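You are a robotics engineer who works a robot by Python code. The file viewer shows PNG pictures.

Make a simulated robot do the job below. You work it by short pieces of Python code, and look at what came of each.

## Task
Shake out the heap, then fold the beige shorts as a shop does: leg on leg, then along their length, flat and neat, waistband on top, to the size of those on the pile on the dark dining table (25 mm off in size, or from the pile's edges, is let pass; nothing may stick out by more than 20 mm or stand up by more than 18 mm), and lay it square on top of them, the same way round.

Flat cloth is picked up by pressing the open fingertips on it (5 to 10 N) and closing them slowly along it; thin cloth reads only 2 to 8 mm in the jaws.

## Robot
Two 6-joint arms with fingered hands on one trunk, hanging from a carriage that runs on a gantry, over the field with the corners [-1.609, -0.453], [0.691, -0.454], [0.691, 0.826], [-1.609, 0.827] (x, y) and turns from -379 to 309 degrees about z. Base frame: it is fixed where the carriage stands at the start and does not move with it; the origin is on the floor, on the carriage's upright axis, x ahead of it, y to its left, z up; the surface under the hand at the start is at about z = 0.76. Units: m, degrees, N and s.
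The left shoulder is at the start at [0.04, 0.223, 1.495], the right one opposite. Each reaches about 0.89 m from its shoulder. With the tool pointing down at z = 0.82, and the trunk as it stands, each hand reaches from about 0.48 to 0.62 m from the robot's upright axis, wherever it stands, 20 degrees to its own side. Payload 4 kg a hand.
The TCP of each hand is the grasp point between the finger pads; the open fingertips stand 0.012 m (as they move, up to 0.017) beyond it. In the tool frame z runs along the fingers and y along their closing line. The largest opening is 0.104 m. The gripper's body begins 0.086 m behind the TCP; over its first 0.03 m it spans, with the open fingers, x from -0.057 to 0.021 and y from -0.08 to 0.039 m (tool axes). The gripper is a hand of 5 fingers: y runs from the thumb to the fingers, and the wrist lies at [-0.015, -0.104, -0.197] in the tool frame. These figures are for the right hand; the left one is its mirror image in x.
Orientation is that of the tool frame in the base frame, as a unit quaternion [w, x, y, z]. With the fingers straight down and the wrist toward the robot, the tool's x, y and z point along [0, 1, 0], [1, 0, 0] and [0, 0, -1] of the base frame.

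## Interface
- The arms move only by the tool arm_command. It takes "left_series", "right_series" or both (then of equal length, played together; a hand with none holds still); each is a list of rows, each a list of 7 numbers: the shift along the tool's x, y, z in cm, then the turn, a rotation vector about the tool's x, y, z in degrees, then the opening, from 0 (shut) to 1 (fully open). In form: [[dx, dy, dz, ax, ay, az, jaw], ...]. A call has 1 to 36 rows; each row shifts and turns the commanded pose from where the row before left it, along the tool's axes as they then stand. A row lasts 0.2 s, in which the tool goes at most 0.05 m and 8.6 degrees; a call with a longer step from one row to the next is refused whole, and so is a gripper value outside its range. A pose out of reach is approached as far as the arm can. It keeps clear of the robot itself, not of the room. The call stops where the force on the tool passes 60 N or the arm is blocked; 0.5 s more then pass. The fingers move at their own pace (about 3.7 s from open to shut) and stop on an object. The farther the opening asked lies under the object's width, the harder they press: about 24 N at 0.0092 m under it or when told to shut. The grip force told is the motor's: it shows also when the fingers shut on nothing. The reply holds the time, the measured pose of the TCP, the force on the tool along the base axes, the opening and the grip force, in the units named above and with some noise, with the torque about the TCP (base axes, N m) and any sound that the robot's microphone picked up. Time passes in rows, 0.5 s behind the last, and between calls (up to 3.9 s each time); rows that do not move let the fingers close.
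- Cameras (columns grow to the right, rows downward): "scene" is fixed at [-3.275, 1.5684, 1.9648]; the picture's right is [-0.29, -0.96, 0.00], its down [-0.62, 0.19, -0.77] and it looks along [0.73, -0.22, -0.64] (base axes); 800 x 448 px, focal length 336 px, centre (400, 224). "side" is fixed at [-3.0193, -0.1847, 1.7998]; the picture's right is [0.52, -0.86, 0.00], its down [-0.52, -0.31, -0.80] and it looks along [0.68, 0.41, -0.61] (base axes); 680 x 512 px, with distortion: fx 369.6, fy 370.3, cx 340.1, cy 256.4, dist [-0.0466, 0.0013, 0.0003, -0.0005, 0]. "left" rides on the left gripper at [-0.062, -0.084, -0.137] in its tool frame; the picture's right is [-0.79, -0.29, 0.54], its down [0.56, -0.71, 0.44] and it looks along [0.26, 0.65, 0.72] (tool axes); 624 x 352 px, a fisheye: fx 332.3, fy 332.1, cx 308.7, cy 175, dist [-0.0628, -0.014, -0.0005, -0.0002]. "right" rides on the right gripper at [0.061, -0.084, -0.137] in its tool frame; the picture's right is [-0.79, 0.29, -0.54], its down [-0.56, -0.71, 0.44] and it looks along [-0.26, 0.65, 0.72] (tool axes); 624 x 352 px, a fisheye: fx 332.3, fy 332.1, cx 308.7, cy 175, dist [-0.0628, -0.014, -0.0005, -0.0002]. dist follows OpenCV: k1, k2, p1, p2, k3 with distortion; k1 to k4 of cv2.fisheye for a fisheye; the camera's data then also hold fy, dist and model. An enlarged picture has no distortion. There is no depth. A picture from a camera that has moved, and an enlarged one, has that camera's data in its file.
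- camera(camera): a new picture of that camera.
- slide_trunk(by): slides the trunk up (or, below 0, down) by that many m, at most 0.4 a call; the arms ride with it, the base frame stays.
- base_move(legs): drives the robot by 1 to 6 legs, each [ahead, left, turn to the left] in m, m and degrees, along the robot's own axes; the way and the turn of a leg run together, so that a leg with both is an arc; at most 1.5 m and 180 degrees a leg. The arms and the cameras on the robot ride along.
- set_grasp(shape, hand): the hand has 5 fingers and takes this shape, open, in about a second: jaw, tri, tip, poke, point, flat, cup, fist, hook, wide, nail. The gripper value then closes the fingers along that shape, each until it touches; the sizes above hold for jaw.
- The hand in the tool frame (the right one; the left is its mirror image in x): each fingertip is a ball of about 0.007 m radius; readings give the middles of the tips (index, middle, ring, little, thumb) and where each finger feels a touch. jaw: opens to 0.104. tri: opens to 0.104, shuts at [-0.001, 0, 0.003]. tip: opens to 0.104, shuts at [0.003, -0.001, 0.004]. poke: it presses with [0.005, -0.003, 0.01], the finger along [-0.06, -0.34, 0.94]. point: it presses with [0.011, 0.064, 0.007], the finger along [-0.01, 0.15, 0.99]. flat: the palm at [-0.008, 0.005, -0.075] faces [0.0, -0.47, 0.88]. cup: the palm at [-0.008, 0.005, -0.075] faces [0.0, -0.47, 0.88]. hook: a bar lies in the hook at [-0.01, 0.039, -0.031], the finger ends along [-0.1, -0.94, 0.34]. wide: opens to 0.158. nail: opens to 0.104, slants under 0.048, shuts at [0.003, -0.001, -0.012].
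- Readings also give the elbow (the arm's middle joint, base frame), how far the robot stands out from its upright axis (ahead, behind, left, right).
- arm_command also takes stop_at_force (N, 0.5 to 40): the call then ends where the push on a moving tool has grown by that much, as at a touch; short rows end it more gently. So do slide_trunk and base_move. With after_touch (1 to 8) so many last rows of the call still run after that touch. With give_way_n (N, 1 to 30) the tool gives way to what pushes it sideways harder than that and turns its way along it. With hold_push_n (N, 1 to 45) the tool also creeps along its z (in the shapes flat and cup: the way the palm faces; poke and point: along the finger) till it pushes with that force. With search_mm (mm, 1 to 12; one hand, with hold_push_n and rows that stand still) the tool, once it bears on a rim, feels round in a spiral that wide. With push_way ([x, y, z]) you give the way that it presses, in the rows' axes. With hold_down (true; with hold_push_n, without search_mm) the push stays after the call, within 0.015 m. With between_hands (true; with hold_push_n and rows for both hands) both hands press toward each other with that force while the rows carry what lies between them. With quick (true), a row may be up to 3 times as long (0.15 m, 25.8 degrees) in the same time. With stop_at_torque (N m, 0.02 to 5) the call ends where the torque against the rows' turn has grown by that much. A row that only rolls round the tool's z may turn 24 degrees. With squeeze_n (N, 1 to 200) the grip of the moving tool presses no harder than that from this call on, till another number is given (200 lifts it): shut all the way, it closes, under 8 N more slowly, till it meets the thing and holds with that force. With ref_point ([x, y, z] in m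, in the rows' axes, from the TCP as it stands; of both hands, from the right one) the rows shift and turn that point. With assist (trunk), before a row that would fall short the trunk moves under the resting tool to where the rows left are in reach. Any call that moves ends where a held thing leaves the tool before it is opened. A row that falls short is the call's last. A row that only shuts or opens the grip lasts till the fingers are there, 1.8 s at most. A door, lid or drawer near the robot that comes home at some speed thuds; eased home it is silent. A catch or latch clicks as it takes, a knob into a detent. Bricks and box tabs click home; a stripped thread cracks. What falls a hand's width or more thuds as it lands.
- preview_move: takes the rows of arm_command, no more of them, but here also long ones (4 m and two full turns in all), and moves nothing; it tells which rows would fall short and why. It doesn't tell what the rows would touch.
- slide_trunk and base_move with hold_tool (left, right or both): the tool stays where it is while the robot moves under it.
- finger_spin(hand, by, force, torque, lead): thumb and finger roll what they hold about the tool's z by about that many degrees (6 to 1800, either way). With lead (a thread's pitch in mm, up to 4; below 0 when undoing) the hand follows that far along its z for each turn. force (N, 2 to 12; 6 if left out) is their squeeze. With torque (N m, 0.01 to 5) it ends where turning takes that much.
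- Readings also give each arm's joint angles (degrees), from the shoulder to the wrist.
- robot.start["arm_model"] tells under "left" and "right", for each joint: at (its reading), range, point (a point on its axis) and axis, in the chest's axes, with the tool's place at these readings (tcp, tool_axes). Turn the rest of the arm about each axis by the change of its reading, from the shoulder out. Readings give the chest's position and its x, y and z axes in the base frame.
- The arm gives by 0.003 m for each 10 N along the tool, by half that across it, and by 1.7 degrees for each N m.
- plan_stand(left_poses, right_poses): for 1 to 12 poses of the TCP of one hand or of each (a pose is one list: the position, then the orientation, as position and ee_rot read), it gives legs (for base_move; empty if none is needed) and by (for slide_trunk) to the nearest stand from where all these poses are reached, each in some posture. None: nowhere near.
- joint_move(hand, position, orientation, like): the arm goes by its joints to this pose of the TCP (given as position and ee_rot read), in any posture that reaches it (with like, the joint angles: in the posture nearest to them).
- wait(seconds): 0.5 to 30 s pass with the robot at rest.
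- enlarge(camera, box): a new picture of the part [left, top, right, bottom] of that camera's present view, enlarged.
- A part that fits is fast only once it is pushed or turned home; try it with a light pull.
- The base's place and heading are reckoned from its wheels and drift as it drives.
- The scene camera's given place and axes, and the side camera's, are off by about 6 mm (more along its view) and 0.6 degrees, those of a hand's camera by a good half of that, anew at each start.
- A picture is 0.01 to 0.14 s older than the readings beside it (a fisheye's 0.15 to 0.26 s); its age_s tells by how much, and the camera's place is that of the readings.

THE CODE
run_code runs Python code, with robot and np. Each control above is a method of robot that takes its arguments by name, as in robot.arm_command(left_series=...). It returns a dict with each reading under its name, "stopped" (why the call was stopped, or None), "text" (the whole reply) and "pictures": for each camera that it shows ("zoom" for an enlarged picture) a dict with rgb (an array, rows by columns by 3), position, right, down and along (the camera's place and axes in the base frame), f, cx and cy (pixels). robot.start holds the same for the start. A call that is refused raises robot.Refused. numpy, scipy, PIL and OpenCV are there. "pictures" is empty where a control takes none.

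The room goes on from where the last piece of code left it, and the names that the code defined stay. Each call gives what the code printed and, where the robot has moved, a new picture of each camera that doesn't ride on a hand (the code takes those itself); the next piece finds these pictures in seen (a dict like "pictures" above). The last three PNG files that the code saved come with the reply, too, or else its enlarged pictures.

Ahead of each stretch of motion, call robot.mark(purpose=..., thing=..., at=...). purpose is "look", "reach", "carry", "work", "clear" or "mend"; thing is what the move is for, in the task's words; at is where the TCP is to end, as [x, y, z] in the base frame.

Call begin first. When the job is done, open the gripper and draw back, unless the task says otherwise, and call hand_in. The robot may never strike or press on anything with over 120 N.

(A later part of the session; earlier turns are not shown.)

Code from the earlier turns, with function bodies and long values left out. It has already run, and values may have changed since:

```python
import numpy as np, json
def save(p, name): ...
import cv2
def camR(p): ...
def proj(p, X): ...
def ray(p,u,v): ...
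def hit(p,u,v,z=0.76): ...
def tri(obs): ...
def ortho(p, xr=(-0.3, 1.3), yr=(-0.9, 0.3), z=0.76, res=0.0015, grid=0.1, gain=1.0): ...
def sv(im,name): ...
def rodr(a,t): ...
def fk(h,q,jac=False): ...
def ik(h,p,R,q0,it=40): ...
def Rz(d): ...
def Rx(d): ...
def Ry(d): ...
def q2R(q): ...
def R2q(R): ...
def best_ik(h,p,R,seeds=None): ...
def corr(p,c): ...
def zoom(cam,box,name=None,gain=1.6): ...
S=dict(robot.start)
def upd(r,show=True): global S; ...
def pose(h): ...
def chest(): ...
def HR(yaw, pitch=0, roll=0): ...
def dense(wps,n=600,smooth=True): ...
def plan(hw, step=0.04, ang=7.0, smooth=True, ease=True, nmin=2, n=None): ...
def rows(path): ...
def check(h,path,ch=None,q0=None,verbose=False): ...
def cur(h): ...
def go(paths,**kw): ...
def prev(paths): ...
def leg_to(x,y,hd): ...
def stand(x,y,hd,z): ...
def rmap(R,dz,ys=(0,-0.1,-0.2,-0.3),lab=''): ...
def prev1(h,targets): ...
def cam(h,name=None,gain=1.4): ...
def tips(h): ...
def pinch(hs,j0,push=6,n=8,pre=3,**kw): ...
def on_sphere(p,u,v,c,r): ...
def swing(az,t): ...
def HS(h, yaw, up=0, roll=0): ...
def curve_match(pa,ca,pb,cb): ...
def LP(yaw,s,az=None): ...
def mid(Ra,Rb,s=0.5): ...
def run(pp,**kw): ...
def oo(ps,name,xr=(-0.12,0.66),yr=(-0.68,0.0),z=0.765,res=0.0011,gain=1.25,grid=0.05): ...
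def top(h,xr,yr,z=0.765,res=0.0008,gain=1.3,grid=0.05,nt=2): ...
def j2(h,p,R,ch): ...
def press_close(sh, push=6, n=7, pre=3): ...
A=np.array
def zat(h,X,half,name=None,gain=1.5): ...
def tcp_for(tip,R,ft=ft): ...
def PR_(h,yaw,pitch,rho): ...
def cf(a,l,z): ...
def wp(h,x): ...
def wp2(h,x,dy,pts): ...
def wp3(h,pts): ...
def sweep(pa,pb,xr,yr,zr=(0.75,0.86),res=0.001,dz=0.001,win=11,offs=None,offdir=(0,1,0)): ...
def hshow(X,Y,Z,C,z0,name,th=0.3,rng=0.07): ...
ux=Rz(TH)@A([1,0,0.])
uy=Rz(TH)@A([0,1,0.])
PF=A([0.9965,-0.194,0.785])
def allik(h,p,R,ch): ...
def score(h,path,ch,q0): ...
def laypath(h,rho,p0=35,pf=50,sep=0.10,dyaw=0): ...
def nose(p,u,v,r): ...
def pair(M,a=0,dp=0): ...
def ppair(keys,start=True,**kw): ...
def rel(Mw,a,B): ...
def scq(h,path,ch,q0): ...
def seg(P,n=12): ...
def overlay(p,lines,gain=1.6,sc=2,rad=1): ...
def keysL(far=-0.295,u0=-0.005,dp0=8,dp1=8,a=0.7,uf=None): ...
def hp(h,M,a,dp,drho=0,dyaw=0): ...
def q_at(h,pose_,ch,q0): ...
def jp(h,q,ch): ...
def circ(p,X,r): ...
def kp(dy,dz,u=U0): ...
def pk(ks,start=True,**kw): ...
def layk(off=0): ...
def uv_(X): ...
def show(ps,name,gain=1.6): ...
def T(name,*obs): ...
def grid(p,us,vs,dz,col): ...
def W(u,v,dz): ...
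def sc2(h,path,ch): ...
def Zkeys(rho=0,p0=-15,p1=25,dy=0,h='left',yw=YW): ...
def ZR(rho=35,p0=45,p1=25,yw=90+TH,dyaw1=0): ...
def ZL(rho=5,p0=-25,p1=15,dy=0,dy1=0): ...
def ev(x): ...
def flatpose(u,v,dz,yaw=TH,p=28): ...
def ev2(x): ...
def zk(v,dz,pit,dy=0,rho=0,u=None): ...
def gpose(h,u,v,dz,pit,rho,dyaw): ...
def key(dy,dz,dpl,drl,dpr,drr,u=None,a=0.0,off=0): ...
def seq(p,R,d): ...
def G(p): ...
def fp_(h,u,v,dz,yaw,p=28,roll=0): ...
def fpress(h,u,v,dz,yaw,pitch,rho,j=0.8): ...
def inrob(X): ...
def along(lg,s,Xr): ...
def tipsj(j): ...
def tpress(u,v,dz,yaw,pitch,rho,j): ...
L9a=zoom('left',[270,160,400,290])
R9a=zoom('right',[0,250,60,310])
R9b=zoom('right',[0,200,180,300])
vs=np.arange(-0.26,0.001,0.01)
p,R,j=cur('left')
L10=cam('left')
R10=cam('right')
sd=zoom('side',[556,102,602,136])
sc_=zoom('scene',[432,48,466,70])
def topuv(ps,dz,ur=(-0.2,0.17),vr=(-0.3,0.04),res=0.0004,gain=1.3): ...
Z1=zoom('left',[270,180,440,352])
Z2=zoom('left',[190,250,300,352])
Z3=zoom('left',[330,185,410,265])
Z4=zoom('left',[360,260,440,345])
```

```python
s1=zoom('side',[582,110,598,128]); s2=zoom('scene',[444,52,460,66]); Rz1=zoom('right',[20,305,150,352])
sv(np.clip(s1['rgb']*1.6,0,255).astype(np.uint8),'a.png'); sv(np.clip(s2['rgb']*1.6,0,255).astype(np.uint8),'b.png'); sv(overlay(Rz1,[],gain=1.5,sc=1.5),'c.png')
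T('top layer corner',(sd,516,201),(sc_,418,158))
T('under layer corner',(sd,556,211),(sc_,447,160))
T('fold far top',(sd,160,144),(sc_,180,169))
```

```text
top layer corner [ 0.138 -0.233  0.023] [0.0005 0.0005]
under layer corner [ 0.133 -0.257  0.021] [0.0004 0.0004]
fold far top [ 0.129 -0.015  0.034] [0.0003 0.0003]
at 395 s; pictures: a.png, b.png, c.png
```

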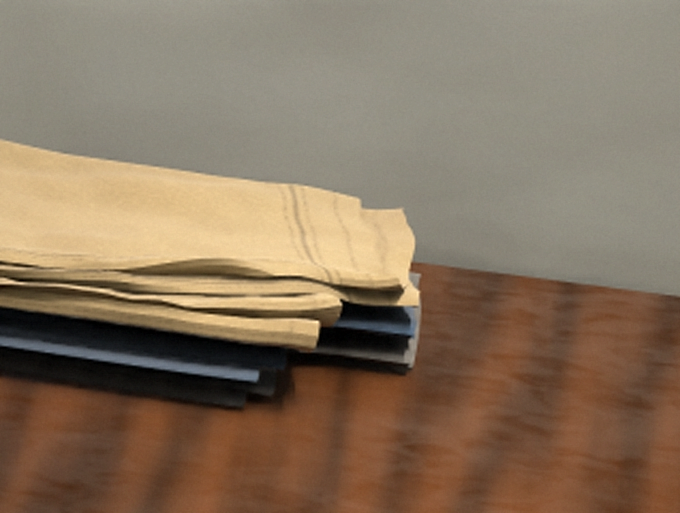

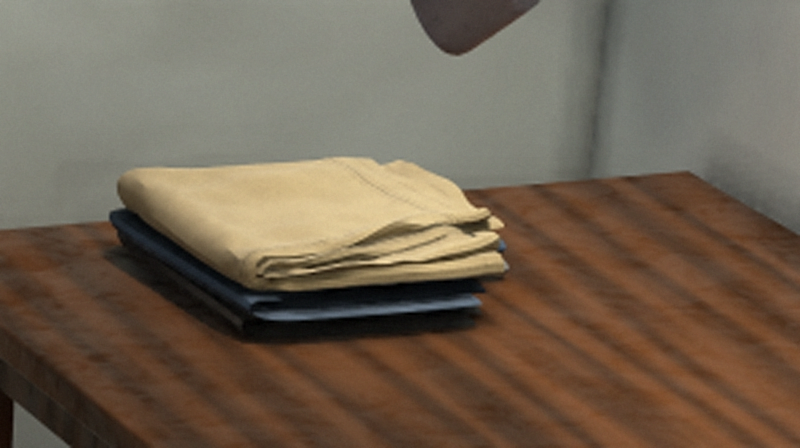

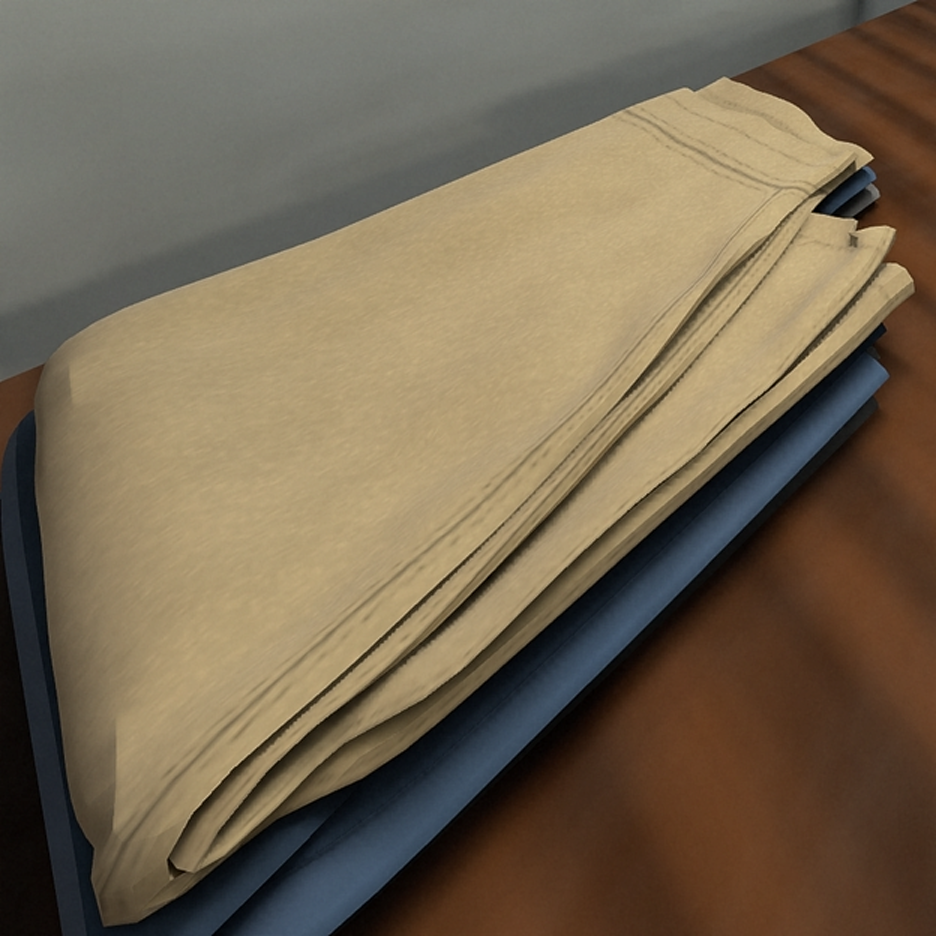

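```python
st=robot.start['pictures']
out=[]
for c in ('scene','side'):
    a=np.asarray(st[c]['rgb']).astype(np.float32); b=np.asarray(robot.camera(camera=c)['pictures'][c]['rgb']).astype(np.float32)
    b*=a.mean()/b.mean()
    d=np.abs(cv2.GaussianBlur(a,(0,0),1.0)-cv2.GaussianBlur(b,(0,0),1.0)).max(-1)
    im=np.hstack([np.clip(a*1.4,0,255),np.repeat(np.clip(d*5,0,255)[...,None],3,-1)]).astype(np.uint8)
    sv(im,'a.png' if c=='scene' else 'b.png')
```

```text
at 395 s; pictures: a.png, b.png
```

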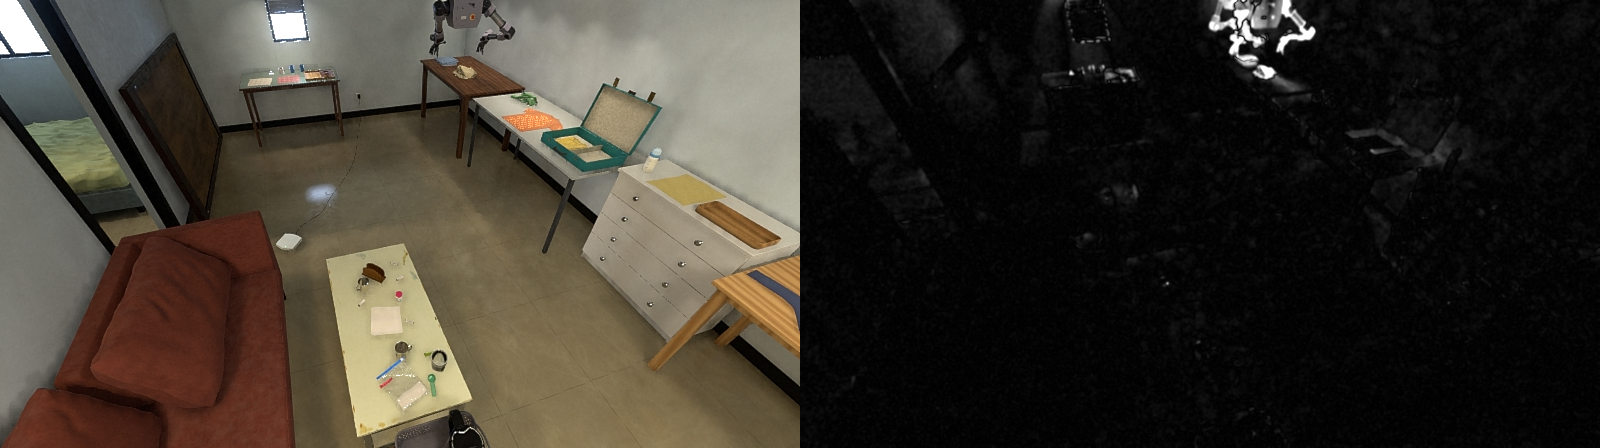

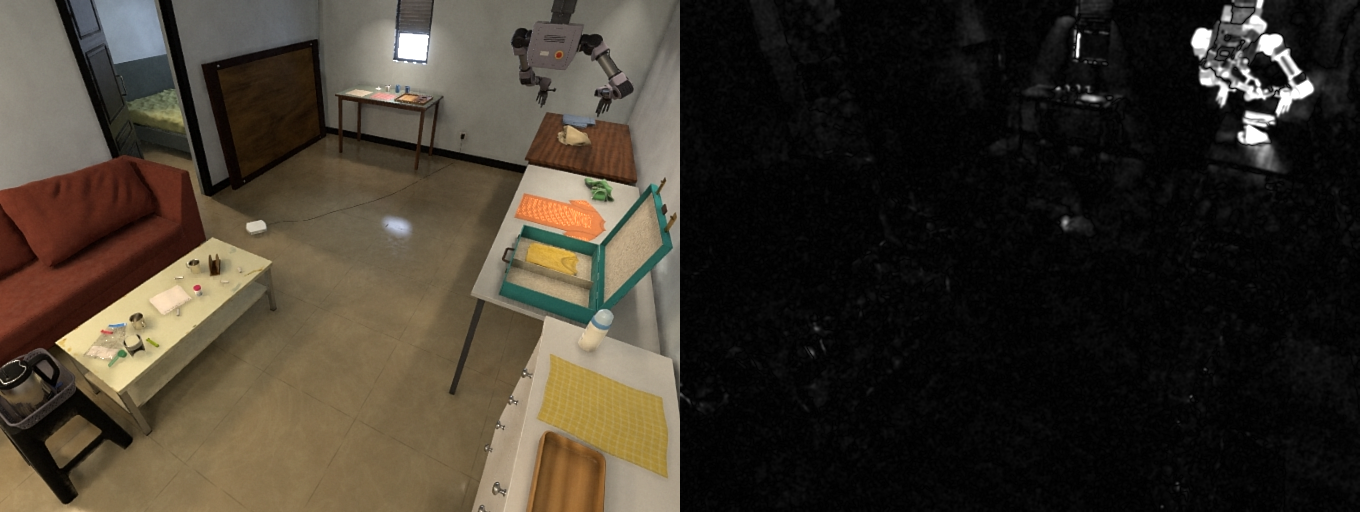

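```python
for k in S:
    if any(w in k for w in ('leant','stop','cut','reach')): print(repr(k),'->',str(S[k])[:300])
print(S['left_gripper_width'],S['right_gripper_width'],S['left_position'],S['right_position'])
```

```text
'stopped' -> None
'cut short' -> leg 1
'stopped in row 11 (left hand)' -> the force on the tool changed by as much as was asked; the commanded pose now lies on the row's line, as far along as the tool got
'stopped in row 6 (right hand)' -> the force on the tool changed by as much as was asked; the commanded pose now lies on the row's line, as far along as the tool got
'stopped in row 4 (right hand)' -> the held thing left the tool; the commanded pose is now the measured one
'stops so far' -> 2
'stopped in leg 1' -> the robot was blocked (the scanner: something stands in the base's way); the commanded pose is now the measured one
'the right forearm leant on something, up to 20 N' -> 
'stopped in row 7 (right hand)' -> the force on the tool changed by as much as was asked; the commanded pose now lies on the row's line, as far along as the tool got
'left hand out of reach, approached as far as the arm can' -> row 1
'stopped in row 7 (left hand)' -> the force on the tool changed by as much as was asked; the commanded pose now lies on the row's line, as far along as the tool got
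'stopped in row 4 (left hand)' -> the held thing left the tool; the commanded pose is now the measured one
'stopped in row 6 (left hand)' -> the force on the tool changed by as much as was asked; the commanded pose now lies on the row's line, as far along as the tool got
'stopped in row 9 (left hand)' -> the force on the tool changed by as much as was asked; the commanded pose now lies on the row's line, as far along as the tool got
0.0822 0.0836 [0.881, -0.18, 1.0584] [0.6573, -0.3339, 1.0833]
at 395 s; pictures: none, as the robot has not moved
```

Request:
hand_in()

```text
Handed in.
```

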